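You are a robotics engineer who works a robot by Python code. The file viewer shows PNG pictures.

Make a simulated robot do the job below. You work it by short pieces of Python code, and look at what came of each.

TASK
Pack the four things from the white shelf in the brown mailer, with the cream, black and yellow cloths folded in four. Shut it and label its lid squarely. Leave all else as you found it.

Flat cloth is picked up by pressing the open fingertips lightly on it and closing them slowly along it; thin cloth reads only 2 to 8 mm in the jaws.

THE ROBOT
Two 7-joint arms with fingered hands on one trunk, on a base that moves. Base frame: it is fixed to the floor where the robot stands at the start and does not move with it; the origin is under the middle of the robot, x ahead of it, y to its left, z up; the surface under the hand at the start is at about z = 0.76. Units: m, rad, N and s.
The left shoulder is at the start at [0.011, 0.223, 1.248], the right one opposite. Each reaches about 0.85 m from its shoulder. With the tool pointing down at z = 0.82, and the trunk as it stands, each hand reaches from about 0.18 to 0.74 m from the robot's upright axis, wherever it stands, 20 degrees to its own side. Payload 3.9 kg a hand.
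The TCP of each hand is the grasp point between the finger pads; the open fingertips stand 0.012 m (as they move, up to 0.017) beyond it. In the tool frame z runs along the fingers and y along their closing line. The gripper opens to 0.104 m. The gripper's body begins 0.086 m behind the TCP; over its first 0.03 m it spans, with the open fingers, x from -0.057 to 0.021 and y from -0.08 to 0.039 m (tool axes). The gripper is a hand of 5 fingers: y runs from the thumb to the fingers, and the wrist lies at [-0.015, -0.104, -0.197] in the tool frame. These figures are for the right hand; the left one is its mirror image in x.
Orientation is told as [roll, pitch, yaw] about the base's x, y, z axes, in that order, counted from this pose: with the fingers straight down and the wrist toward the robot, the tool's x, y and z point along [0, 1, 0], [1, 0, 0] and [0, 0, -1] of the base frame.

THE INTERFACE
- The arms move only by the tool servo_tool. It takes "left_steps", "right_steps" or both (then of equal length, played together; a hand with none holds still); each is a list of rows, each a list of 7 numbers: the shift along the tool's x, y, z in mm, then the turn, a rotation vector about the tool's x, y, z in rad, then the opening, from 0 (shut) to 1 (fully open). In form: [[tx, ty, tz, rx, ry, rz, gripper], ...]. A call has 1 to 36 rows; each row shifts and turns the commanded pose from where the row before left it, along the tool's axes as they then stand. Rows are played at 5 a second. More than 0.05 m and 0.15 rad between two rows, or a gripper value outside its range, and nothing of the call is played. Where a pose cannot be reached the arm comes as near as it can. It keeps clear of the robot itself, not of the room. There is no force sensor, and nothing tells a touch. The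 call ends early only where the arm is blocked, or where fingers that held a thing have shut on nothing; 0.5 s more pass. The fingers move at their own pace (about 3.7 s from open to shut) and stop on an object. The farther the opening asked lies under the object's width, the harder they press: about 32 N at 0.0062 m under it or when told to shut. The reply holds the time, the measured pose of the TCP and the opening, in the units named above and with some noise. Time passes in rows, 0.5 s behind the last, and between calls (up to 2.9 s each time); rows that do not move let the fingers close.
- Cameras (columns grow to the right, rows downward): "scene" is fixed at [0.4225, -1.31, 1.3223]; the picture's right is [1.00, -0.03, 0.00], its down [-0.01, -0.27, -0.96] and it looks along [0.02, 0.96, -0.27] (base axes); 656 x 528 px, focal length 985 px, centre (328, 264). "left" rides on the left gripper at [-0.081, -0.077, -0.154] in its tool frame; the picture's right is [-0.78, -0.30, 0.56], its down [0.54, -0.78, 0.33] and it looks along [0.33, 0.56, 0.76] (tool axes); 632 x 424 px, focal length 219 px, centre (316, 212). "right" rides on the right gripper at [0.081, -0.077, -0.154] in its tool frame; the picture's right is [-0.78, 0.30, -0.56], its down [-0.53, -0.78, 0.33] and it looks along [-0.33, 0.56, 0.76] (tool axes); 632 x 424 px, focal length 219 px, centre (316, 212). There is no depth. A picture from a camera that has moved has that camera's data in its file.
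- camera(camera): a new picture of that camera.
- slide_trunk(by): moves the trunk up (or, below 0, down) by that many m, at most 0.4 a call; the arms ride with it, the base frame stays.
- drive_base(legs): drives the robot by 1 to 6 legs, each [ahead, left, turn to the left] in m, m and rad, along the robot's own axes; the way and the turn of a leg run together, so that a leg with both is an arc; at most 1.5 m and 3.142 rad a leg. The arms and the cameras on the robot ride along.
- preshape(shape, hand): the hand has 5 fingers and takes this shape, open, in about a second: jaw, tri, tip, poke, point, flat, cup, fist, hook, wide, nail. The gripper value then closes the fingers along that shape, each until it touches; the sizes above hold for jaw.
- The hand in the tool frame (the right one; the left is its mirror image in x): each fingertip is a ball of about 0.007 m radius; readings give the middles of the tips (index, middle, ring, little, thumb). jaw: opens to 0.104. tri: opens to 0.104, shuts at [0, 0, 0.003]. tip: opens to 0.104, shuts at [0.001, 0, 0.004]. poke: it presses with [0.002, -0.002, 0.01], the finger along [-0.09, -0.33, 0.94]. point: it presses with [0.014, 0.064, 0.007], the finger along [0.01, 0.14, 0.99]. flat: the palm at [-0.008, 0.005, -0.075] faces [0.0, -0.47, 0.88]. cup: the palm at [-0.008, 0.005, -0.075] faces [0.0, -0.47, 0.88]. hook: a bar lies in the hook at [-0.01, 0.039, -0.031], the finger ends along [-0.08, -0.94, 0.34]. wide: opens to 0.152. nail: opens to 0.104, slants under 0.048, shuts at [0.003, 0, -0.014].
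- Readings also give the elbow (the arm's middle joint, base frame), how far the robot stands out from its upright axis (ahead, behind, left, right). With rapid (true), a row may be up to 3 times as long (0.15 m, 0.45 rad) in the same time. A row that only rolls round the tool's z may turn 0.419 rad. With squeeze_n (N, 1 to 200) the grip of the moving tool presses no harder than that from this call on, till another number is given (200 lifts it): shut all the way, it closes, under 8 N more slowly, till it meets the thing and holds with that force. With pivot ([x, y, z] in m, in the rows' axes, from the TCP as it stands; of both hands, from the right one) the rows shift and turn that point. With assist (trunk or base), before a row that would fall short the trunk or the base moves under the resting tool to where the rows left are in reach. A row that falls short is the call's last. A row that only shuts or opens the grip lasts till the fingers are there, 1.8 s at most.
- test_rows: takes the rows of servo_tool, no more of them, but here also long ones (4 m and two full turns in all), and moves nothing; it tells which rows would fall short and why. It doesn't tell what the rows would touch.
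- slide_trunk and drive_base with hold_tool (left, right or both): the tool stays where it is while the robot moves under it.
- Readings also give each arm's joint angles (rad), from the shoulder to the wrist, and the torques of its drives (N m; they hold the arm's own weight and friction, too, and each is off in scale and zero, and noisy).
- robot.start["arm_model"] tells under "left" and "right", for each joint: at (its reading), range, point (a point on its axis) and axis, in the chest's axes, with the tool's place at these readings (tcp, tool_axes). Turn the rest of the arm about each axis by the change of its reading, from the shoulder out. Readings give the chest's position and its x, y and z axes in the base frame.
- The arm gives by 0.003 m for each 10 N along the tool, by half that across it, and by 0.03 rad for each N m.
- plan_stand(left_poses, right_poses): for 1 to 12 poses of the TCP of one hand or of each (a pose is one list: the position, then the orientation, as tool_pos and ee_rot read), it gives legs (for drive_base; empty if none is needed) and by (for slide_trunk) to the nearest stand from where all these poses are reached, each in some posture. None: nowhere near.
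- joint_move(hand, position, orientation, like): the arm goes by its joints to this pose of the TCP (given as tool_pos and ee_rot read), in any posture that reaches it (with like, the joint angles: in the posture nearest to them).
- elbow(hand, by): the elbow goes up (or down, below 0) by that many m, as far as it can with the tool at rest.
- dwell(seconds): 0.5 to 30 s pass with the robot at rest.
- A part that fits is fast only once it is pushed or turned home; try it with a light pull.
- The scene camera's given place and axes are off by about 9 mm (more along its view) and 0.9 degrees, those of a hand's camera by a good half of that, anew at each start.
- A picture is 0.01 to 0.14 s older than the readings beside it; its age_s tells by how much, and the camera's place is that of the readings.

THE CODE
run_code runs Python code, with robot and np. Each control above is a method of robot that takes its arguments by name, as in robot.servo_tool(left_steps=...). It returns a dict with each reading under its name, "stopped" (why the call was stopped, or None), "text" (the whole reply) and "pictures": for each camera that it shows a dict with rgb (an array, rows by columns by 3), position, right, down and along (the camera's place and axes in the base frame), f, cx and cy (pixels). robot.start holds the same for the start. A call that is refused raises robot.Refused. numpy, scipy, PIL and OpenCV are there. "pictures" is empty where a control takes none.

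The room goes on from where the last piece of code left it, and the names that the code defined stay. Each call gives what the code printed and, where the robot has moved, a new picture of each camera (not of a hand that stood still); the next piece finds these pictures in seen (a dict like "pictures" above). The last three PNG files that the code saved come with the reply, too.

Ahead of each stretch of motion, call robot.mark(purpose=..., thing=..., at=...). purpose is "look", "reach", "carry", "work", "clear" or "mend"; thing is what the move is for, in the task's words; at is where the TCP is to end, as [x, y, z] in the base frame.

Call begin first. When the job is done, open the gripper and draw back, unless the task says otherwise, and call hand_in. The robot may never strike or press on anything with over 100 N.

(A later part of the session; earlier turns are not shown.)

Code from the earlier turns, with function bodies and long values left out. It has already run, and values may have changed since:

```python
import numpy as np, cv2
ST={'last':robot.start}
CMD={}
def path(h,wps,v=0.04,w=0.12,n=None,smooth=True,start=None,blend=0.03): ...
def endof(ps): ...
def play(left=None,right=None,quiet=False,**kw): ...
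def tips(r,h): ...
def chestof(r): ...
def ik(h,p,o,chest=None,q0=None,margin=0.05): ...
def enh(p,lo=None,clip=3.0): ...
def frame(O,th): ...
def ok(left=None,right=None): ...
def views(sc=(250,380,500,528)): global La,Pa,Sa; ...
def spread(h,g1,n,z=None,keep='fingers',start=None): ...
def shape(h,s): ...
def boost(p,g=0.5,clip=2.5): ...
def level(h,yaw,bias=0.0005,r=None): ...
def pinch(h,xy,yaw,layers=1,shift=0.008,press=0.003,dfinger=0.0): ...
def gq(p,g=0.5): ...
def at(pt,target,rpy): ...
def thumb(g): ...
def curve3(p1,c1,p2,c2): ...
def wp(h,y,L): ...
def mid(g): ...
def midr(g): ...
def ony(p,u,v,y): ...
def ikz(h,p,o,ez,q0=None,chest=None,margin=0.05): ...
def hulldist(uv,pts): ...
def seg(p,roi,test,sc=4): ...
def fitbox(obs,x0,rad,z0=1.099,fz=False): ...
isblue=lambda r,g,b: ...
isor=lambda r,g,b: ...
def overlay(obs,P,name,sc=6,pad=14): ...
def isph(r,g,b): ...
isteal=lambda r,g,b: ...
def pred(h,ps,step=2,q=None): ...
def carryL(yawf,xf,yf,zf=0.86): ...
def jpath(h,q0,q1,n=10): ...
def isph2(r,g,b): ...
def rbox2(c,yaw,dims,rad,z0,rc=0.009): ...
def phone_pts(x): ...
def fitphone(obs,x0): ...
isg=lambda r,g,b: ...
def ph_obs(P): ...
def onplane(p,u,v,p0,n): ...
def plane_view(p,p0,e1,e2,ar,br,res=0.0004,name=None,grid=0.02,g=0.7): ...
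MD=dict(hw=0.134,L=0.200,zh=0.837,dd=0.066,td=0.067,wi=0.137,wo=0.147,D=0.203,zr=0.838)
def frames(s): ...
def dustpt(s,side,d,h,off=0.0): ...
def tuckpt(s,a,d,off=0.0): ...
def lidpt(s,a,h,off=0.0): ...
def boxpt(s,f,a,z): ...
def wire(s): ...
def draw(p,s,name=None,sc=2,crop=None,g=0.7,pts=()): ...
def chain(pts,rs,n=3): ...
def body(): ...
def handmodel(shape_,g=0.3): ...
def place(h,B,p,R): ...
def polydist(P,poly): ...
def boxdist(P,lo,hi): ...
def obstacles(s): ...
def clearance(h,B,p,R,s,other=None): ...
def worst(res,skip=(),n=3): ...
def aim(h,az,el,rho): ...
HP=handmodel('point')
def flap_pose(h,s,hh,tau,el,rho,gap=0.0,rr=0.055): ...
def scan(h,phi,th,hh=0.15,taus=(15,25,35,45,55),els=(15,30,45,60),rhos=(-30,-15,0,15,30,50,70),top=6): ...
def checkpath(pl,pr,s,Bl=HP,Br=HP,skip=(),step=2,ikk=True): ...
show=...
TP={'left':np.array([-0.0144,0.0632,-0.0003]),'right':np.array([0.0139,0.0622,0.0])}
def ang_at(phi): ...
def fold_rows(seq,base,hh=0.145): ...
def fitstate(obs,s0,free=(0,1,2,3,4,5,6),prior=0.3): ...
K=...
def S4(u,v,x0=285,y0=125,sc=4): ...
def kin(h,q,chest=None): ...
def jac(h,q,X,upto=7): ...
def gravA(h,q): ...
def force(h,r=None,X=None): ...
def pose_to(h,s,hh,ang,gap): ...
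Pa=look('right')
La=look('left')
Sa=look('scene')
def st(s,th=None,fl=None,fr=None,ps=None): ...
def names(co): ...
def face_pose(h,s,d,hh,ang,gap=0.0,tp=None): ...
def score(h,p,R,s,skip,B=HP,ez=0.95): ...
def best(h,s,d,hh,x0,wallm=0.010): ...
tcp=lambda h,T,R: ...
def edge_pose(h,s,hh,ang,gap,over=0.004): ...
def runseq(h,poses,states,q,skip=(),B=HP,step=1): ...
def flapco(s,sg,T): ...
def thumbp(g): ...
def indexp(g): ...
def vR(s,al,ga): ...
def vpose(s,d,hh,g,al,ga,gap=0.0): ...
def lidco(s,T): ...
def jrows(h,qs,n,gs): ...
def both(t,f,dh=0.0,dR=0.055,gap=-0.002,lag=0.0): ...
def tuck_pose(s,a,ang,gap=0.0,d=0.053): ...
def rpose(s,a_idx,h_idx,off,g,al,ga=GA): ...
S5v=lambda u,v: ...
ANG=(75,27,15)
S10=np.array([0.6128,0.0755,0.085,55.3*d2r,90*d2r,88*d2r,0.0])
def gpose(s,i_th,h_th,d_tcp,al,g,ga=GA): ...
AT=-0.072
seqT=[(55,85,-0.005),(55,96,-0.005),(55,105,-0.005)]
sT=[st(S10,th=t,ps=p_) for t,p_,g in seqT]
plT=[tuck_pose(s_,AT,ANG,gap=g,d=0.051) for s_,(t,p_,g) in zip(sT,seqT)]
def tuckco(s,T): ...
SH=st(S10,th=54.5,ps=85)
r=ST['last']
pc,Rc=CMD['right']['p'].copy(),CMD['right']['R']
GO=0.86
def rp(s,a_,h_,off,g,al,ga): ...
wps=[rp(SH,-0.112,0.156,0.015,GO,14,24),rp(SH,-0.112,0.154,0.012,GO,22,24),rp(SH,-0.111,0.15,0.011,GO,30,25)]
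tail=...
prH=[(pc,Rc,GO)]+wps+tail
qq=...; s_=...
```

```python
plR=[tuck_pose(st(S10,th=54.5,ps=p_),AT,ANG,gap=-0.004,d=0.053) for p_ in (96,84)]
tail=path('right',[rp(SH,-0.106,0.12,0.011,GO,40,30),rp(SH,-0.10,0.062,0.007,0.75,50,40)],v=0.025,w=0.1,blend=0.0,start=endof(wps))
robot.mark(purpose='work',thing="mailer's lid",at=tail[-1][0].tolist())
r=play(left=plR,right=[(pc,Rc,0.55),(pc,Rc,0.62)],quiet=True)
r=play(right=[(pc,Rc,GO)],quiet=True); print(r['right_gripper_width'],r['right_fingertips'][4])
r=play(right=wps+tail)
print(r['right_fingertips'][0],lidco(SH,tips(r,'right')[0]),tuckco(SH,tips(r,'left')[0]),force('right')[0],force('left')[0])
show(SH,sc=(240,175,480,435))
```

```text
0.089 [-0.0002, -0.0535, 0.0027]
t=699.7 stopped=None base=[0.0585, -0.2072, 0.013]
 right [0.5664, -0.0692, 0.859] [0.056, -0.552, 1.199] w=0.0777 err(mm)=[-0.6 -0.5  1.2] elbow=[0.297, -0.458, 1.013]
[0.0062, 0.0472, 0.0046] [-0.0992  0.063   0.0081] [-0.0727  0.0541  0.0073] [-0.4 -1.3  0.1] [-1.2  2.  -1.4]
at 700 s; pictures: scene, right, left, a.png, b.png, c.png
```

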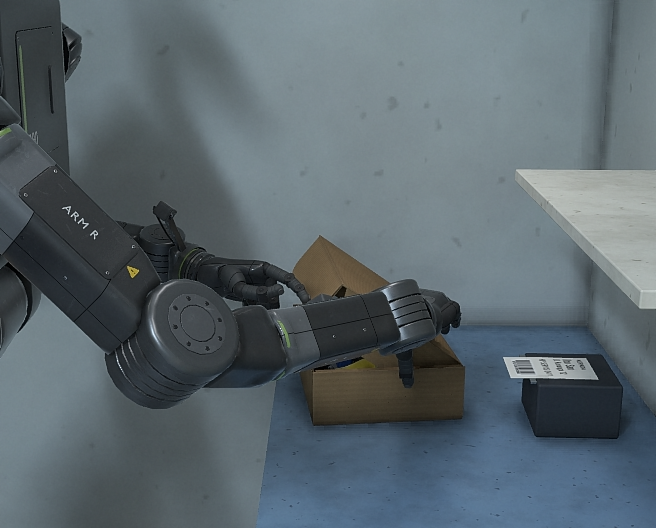

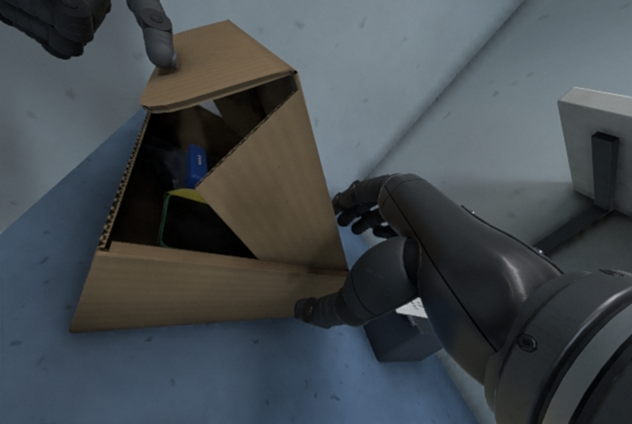

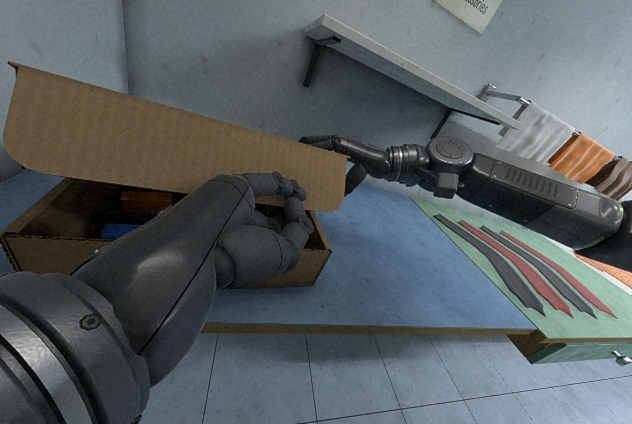

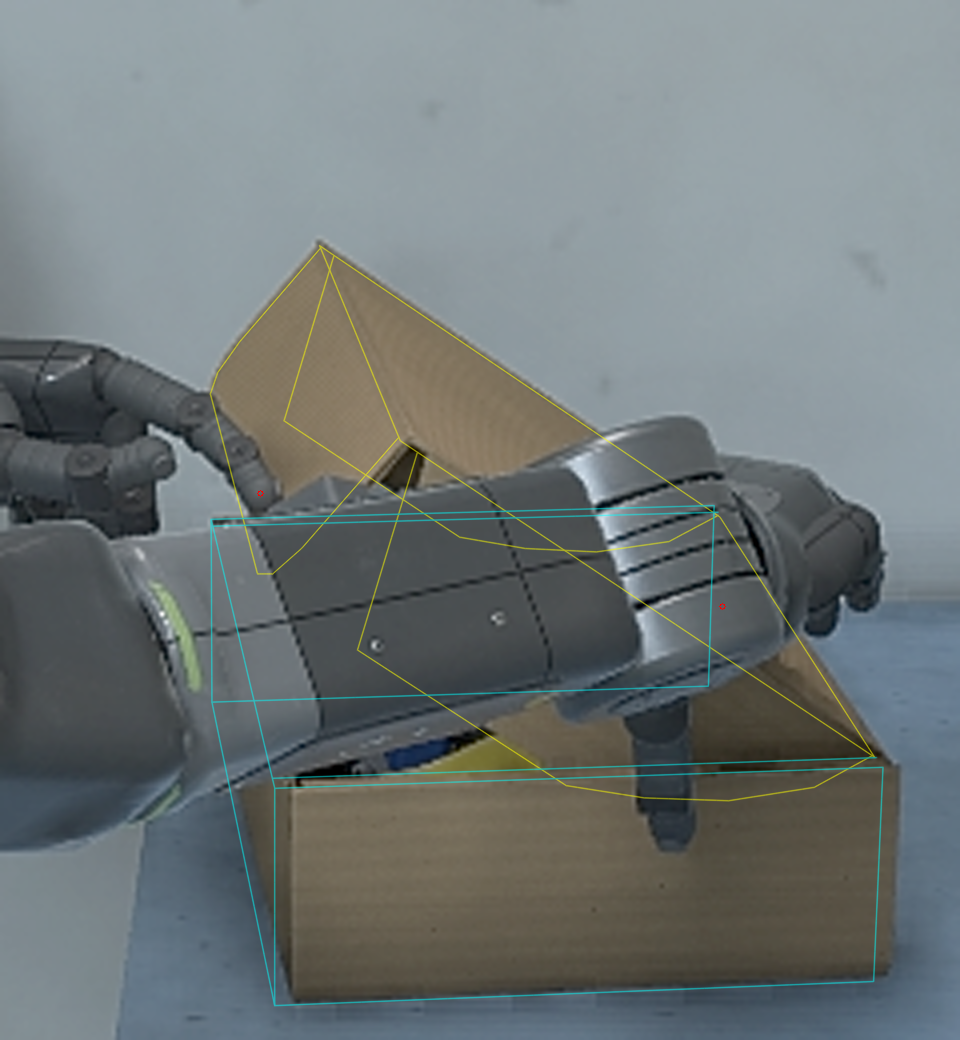

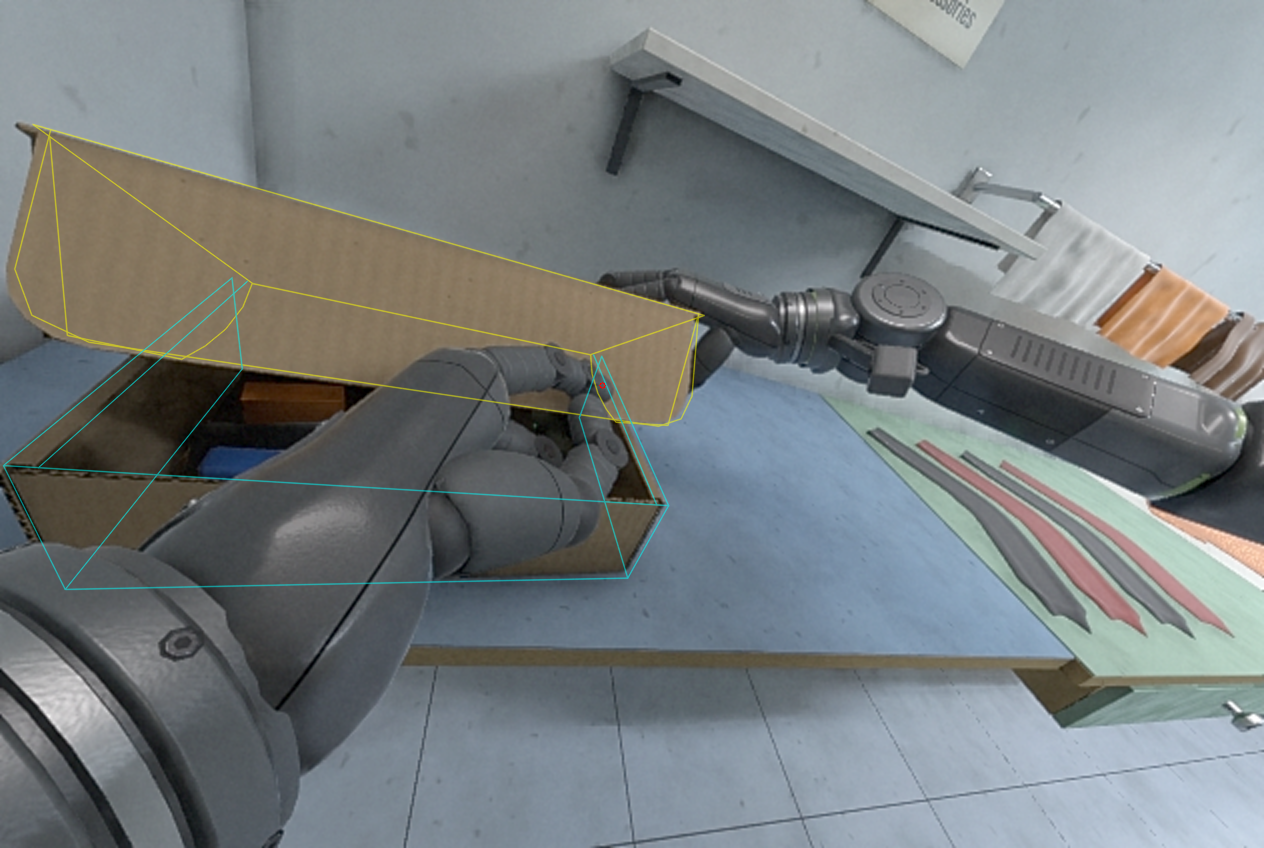

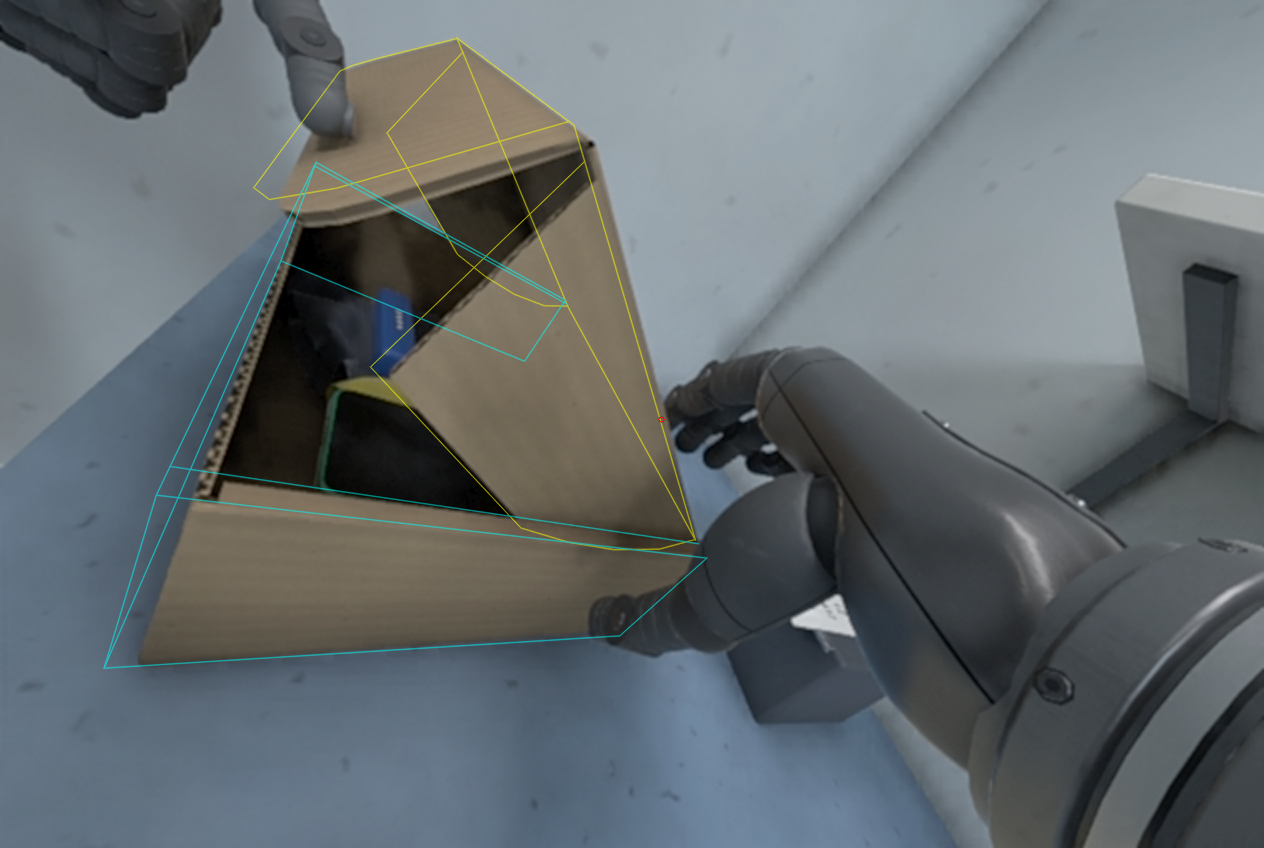

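```python
K['tR']=lambda s: tuckpt(s,-0.122,0.067,0.001)
obs=[(Sa,K['BRt'],*S5v(901,767)),(Sa,K['BRb'],*S5v(892,974)),(Sa,K['FRb'],*S5v(293,1002)),(Sa,K['FRt'],*S5v(291,788)),(Sa,K['cL'],*S5v(319,242)),
     (Pa,K['FRt'],193/2,502/2),(Pa,K['FRb'],139/2,663/2),(Pa,K['cR'],590/2,146/2),(Pa,K['cL'],458/2,40/2),(Pa,K['dRo'],392/2,372/2),(Pa,K['tR'],298/2,220/2),(La,K['FRb'],624/2,572/2),(La,K['FRt'],663/2,500/2),(La,K['FLt'],2/2,470/2),(La,K['cR'],704/2,316/2)]
S11=fitstate(obs,SH,free=(0,1,2,3,5,6))
draw(Sa,S11,'a.png',4,(240,175,480,435)); draw(La,S11,'b.png'); draw(Pa,S11,'c.png',4,(50,0,370,350))
r=ST['last']; print(lidco(S11,tips(r,'right')[0]),tuckco(S11,tips(r,'left')[0]))
```

```text
state [0.6154 0.0798 0.1016] [54.2 90.  86.1 88.8] res [-0.  -1.9 -0.3  0.4 -0.1  0.5  0.7 -0.6  0.2  0.1  0.8 -1.8 -1.3  0.   0.4 -2.8 -0.7 -3.2 -0.2  0.  -2.1  1.2  0.1 -1.3  0.7 -1.3  0.9 -5.2 -3.  -3.8]
[-0.1025  0.066   0.0056] [-0.0734  0.0564  0.013 ]
at 700 s; pictures: a.png, b.png, c.png
```

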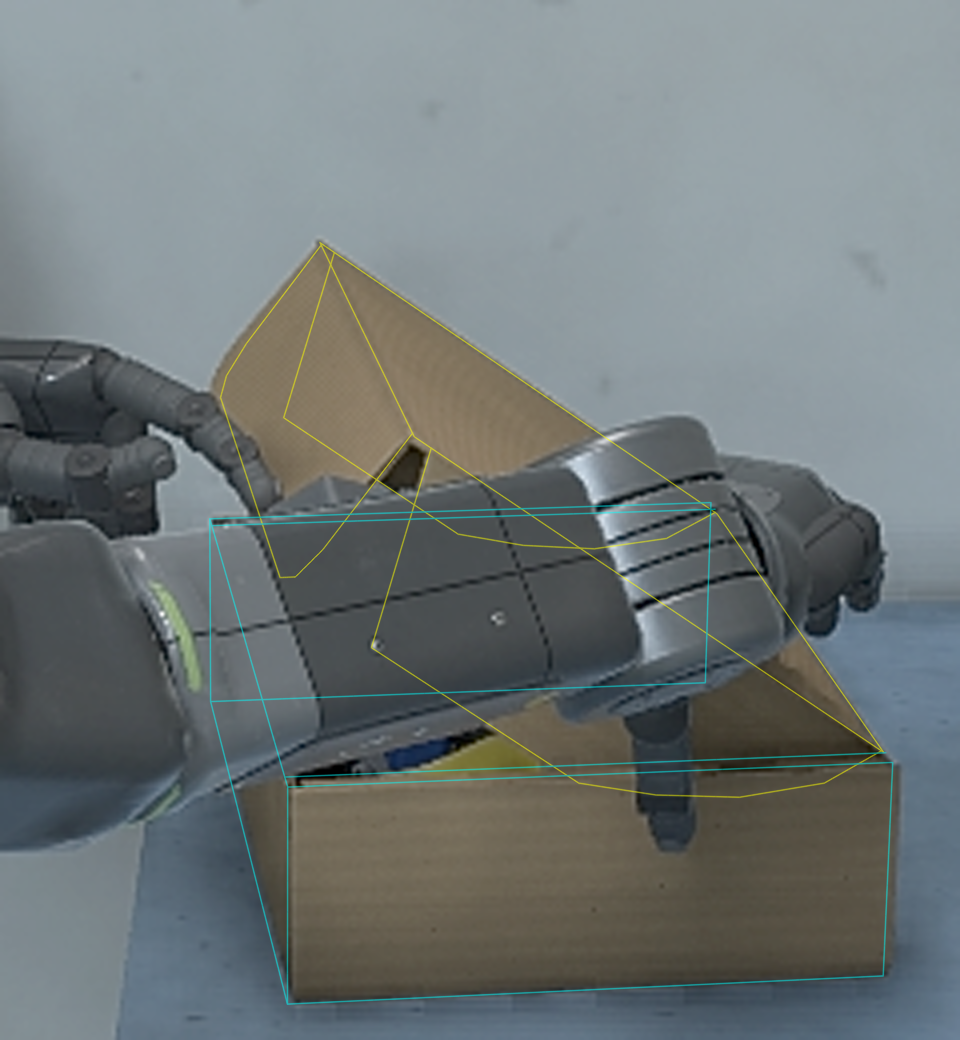

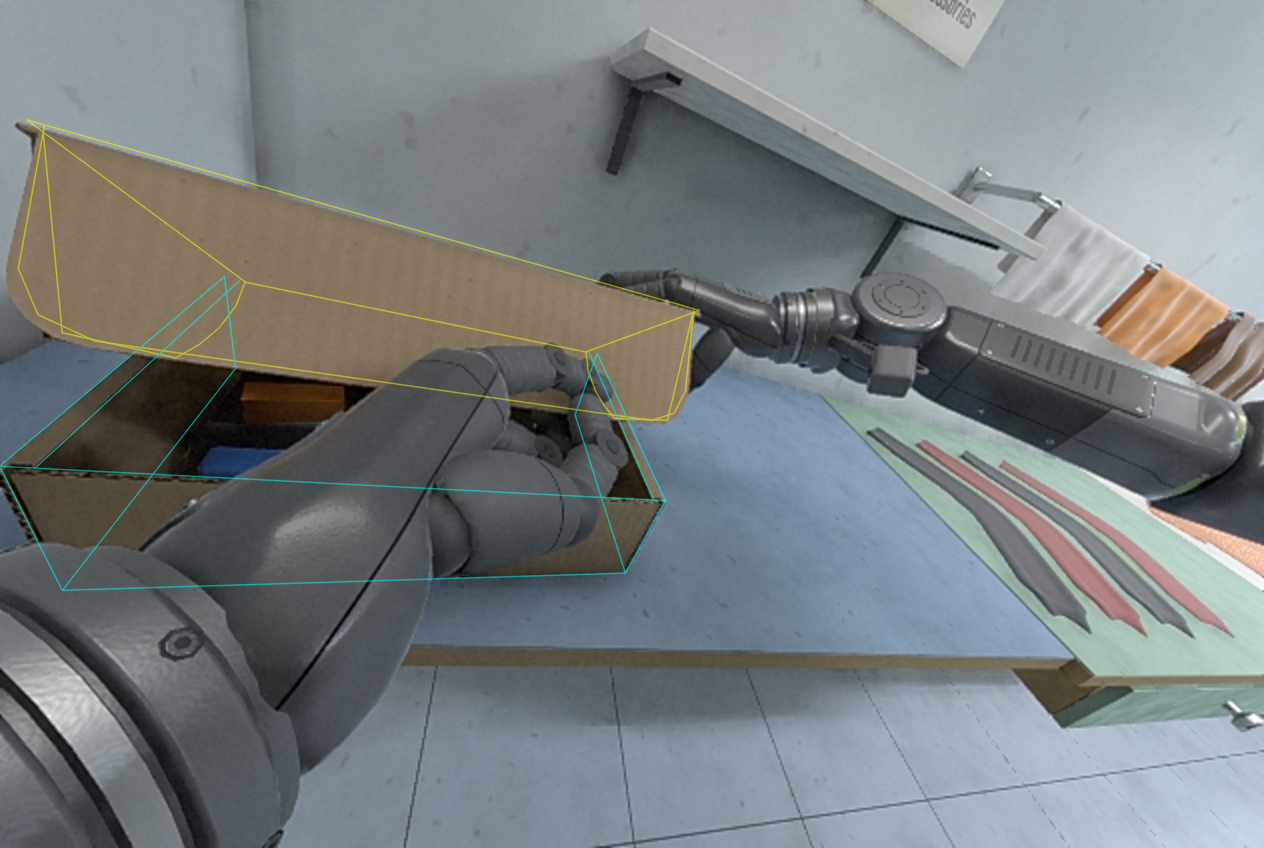

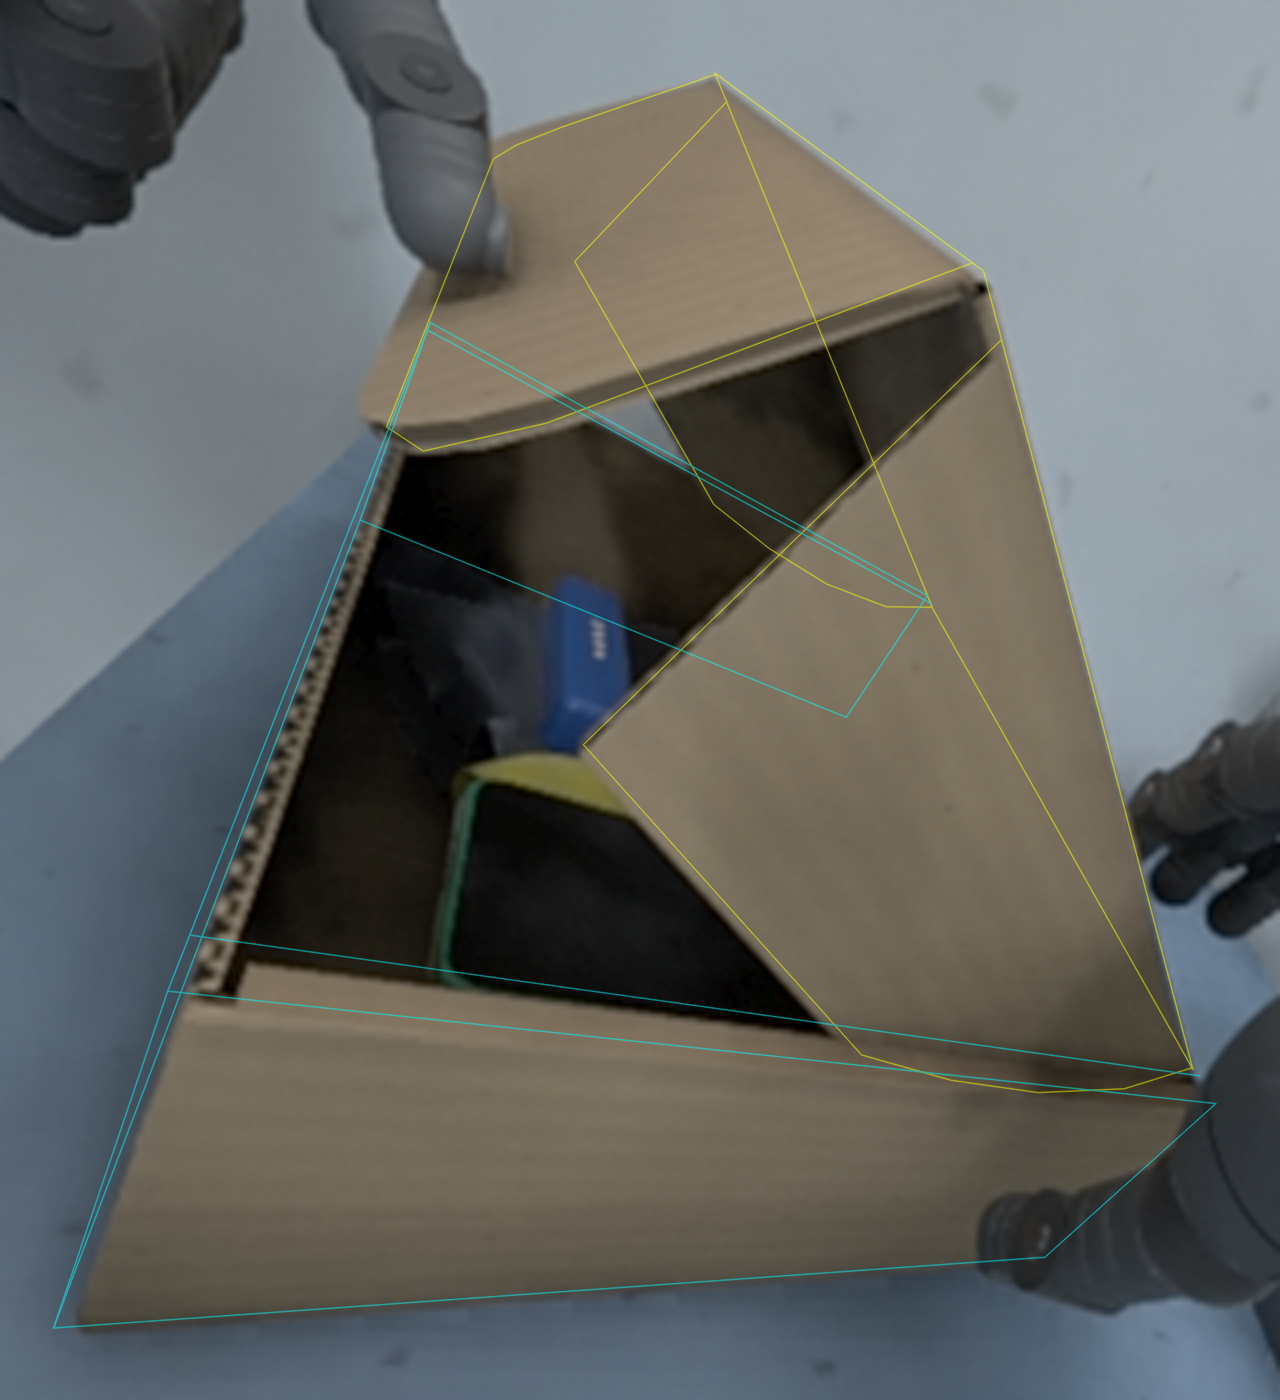

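```python
S11[0]+=0.0008; MD['D']=0.2045
AT=-0.073; RH=CMD['right']['R'].copy()
def rhold(s,off=0.004,h_=0.065): return lidpt(s,-0.1025,h_,off)-RH@indexp(0.75),RH,0.75
seqE=[(56,90,0.004),(59,96,0.003),(62,102,0.003),(65,106,0.003),(66.5,107,0.003)]
sE=[st(S11,th=t,ps=p_) for t,p_,o in seqE]
plE=[tuck_pose(s_,AT,ANG,gap=-0.0045,d=0.053) for s_ in sE]; prE=[rhold(s_,o) for s_,(t,p_,o) in zip(sE,seqE)]
runseq('left',plE,sE,ST['last']['left_joint angles'],skip=[('tip','tuck')])
robot.mark(purpose='work',thing="mailer's tuck flap",at=plE[-1][0].tolist())
r=play(left=plE,right=prE)
s_=sE[-1]
print(r['right_fingertips'][0],lidco(s_,tips(r,'right')[0]),tuckco(s_,tips(r,'left')[0]),force('right')[0],force('left')[0])
show(s_,sc=(240,175,480,435)); draw(Pa,s_,'c.png',4,(50,0,370,350))
```

```text
0 [ 0.425 -0.013  0.908] index-tuck 6 curled-tuck 27 palm-tuck 28  [-0.09  0.16  1.  ] [-0.61  0.47  0.06  2.05  1.78 -0.41 -0.35]
1 [ 0.426 -0.013  0.894] index-tuck 5 curled-tuck 29 palm-tuck 30  [-0.09  0.15  0.99] [-0.59  0.43  0.07  2.    1.81 -0.45 -0.42]
2 [ 0.428 -0.013  0.881] index-tuck 4 curled-front 24 curled-tuck 31  [-0.08  0.14  0.98] [-0.57  0.4   0.07  1.95  1.83 -0.48 -0.47]
3 [ 0.43  -0.013  0.87 ] index-tuck 3 curled-front 21 tip-front 26  [-0.08  0.14  0.98] [-0.55  0.37  0.07  1.91  1.85 -0.5  -0.52]
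4 [ 0.43  -0.013  0.865] index-tuck 3 tip-front 21 curled-front 21  [-0.08  0.13  0.98] [-0.55  0.36  0.07  1.89  1.86 -0.51 -0.55]
t=701.3 stopped=None base=[0.0585, -0.2071, 0.013]
 left [0.3711, -0.021, 0.8382] [-1.089, -0.237, 0.237] w=0.0960 err(mm)=[-0.3 -0.6  0.6] elbow=[-0.078, 0.13, 0.976]
 right [0.5592, -0.0694, 0.8465] [0.058, -0.553, 1.197] w=0.0798 err(mm)=[-0.2 -0.7  1.8] elbow=[0.29, -0.457, 1.006]
[0.0062, 0.0472, 0.0046] [-0.102   0.0655  0.005 ] [-0.0739  0.0536  0.0072] [-1.9 -2.9  0.1] [ 2.9  1.2 -2.6]
at 701 s; pictures: scene, right, left, a.png, b.png, c.png
```

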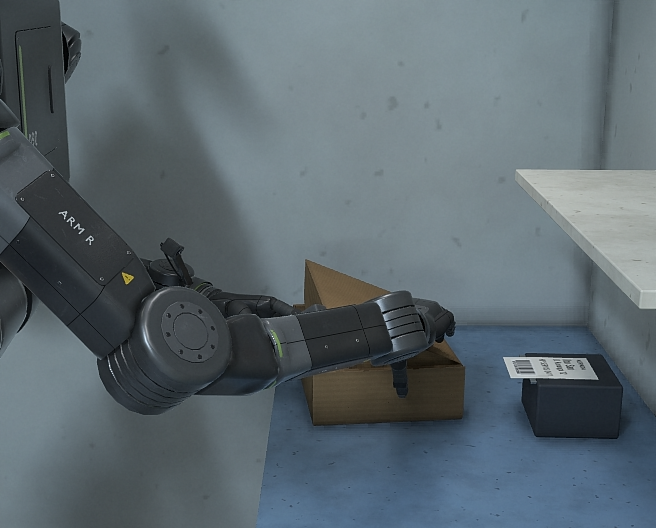

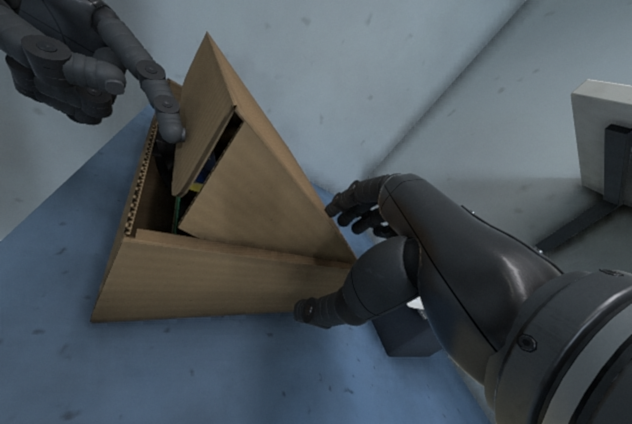

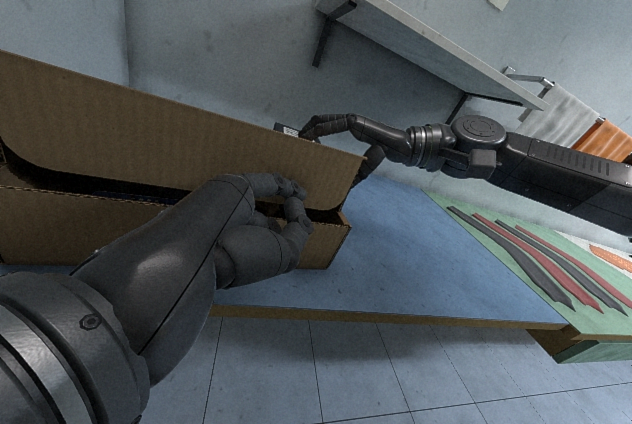

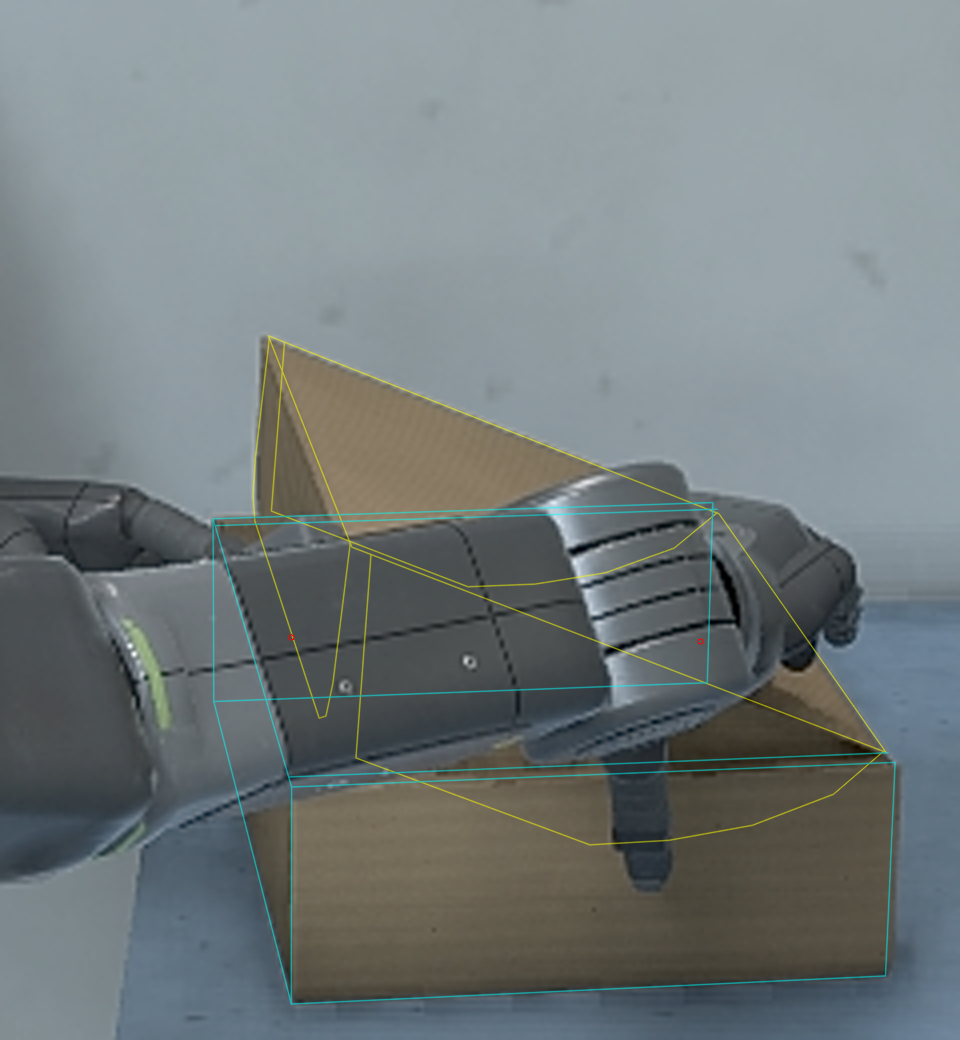

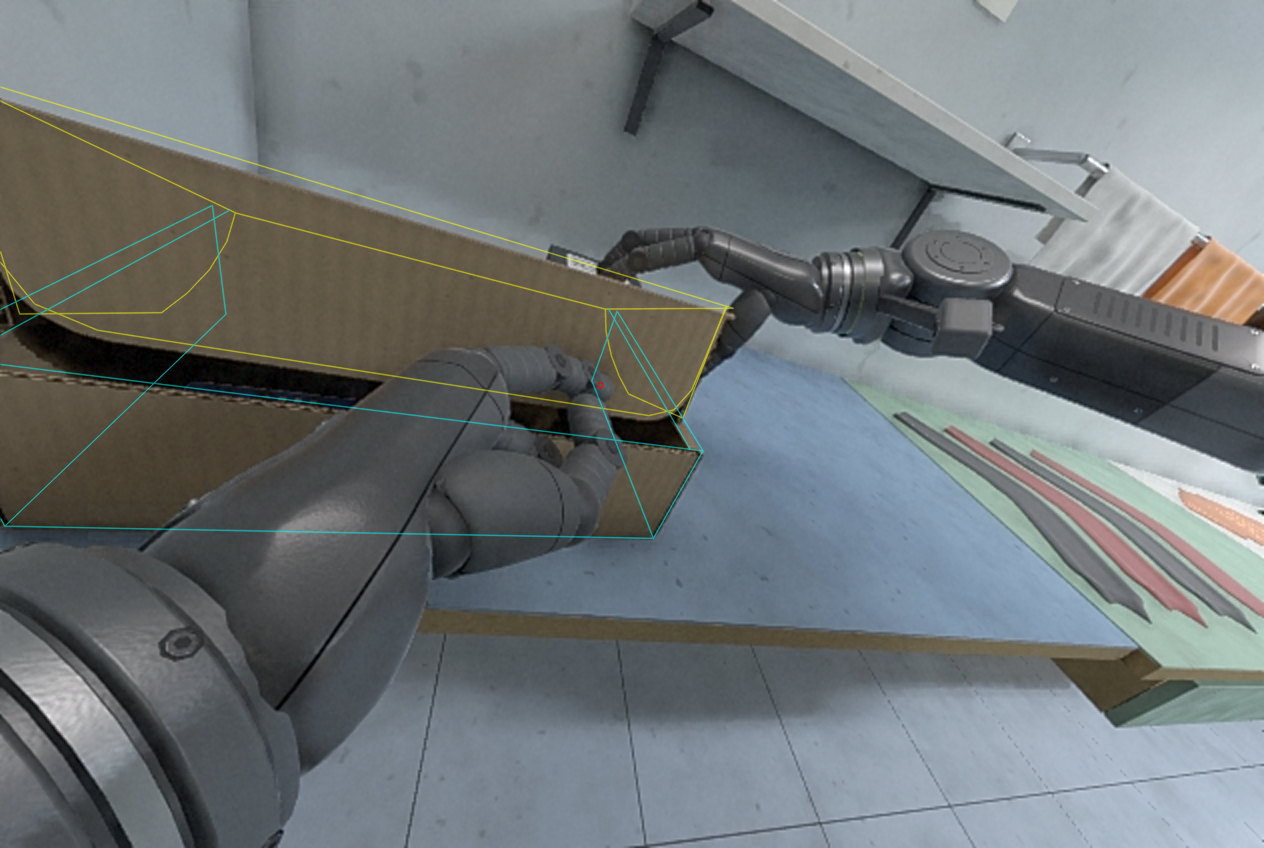

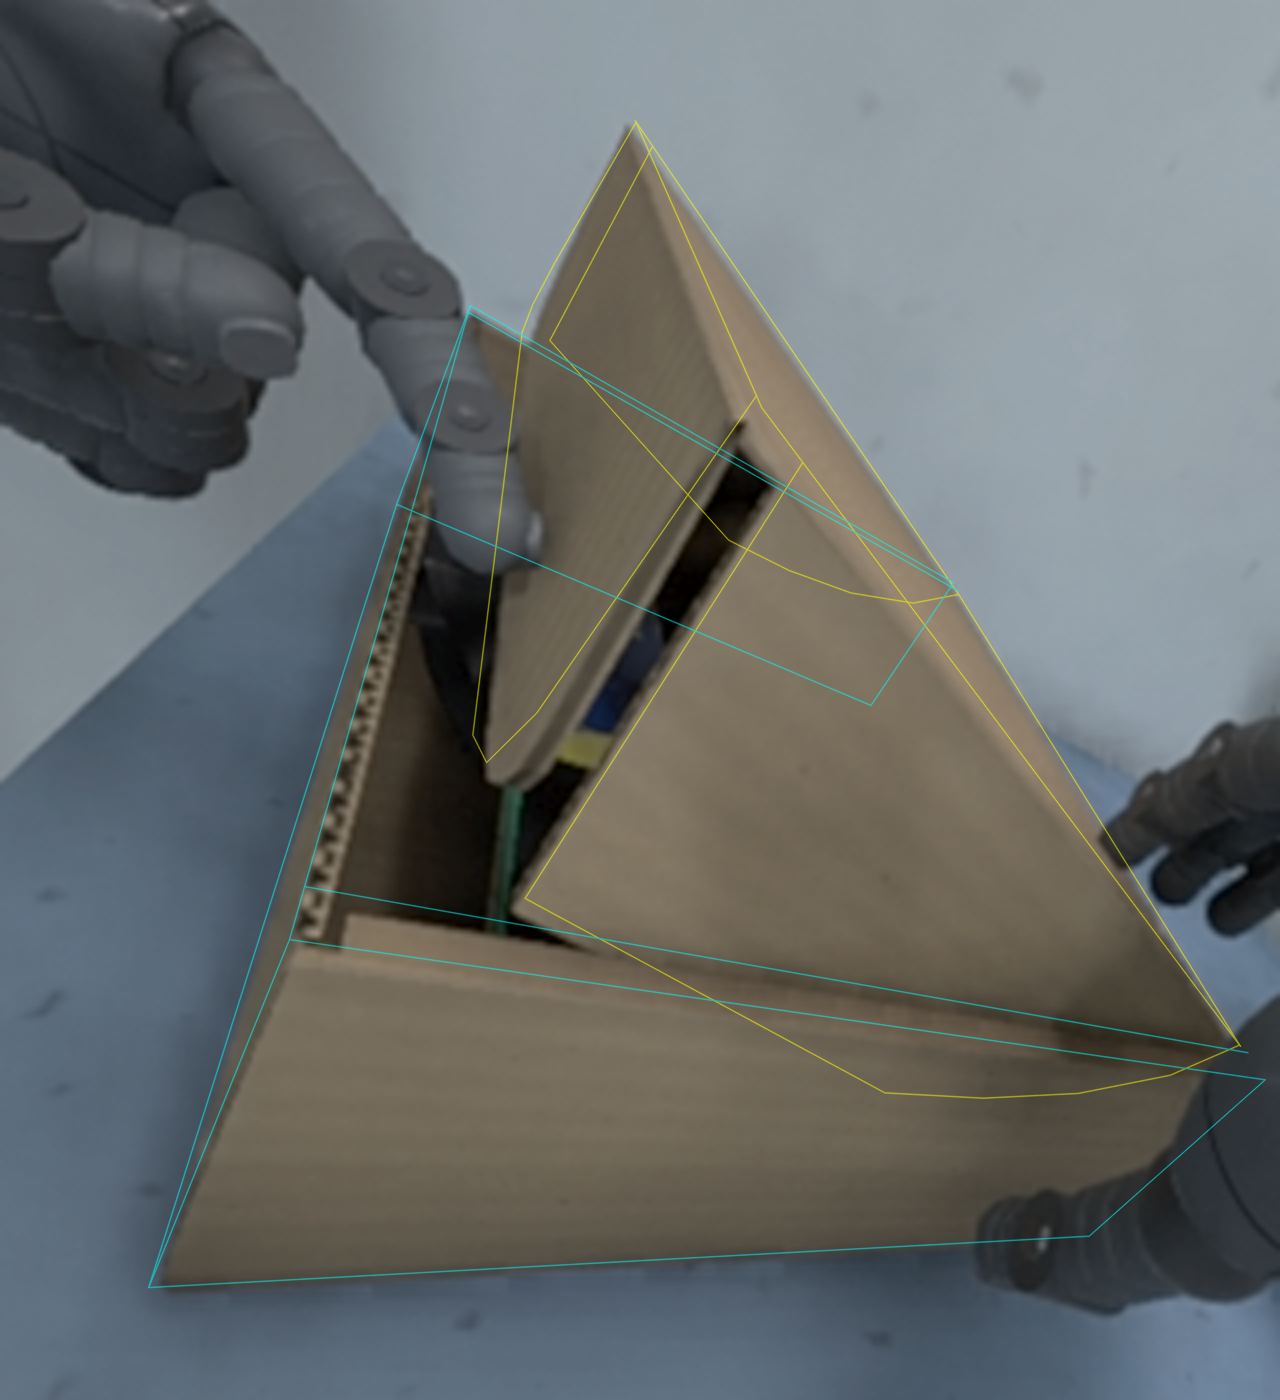

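```python
sE=[st(S11,th=t,ps=106) for t in (69,71.3)]
plE=[tuck_pose(s_,AT,ANG,gap=-0.004,d=0.053) for s_ in sE]; prE=[rhold(s_,0.003) for s_ in sE]
pE,RE,_=plE[-1]; print(pE+RE@TP['left'],worst(clearance('left',HP,pE,RE,sE[-1]),[('tip','tuck')],3))
O,X,Y,Z,up,w=frames(S11)
plE+=[(pE-X*0.001,RE,1.0),(pE-X*0.004+[0,0,0.001],RE,1.0),(pE-X*0.018+[0,0,0.006],RE,1.0)]
prE+=[rhold(st(S11,th=t),0.002) for t in (75,78,79)]
robot.mark(purpose='work',thing="mailer's tuck flap",at=plE[-1][0].tolist())
r=play(left=plE,right=prE)
s_=st(S11,th=78,ps=94)
print(r['right_fingertips'][0],lidco(s_,tips(r,'right')[0]),force('right')[0],force('left')[0])
show(s_,sc=(240,175,480,435)); draw(Pa,s_,'c.png',4,(50,0,370,350))
```

```text
[ 0.4268 -0.0129  0.8485] index-tuck 3 tip-front 5 index-front 12
t=702.7 stopped=None base=[0.0585, -0.2072, 0.013]
 left [0.3518, -0.0227, 0.8269] [-1.086, -0.232, 0.237] w=0.0000 err(mm)=[ 1.3 -0.2 -0.5] elbow=[-0.093, 0.116, 0.979]
 right [0.5548, -0.07, 0.8356] [0.054, -0.565, 1.197] w=0.0806 err(mm)=[ 0.4 -0.8  5.2] elbow=[0.283, -0.454, 0.999]
[0.0055, 0.0486, 0.0033] [-0.1023  0.065   0.0088] [-2.2 -1.  -5.8] [-2.1  0.6 -0.2]
at 703 s; pictures: scene, right, left, a.png, b.png, c.png
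```

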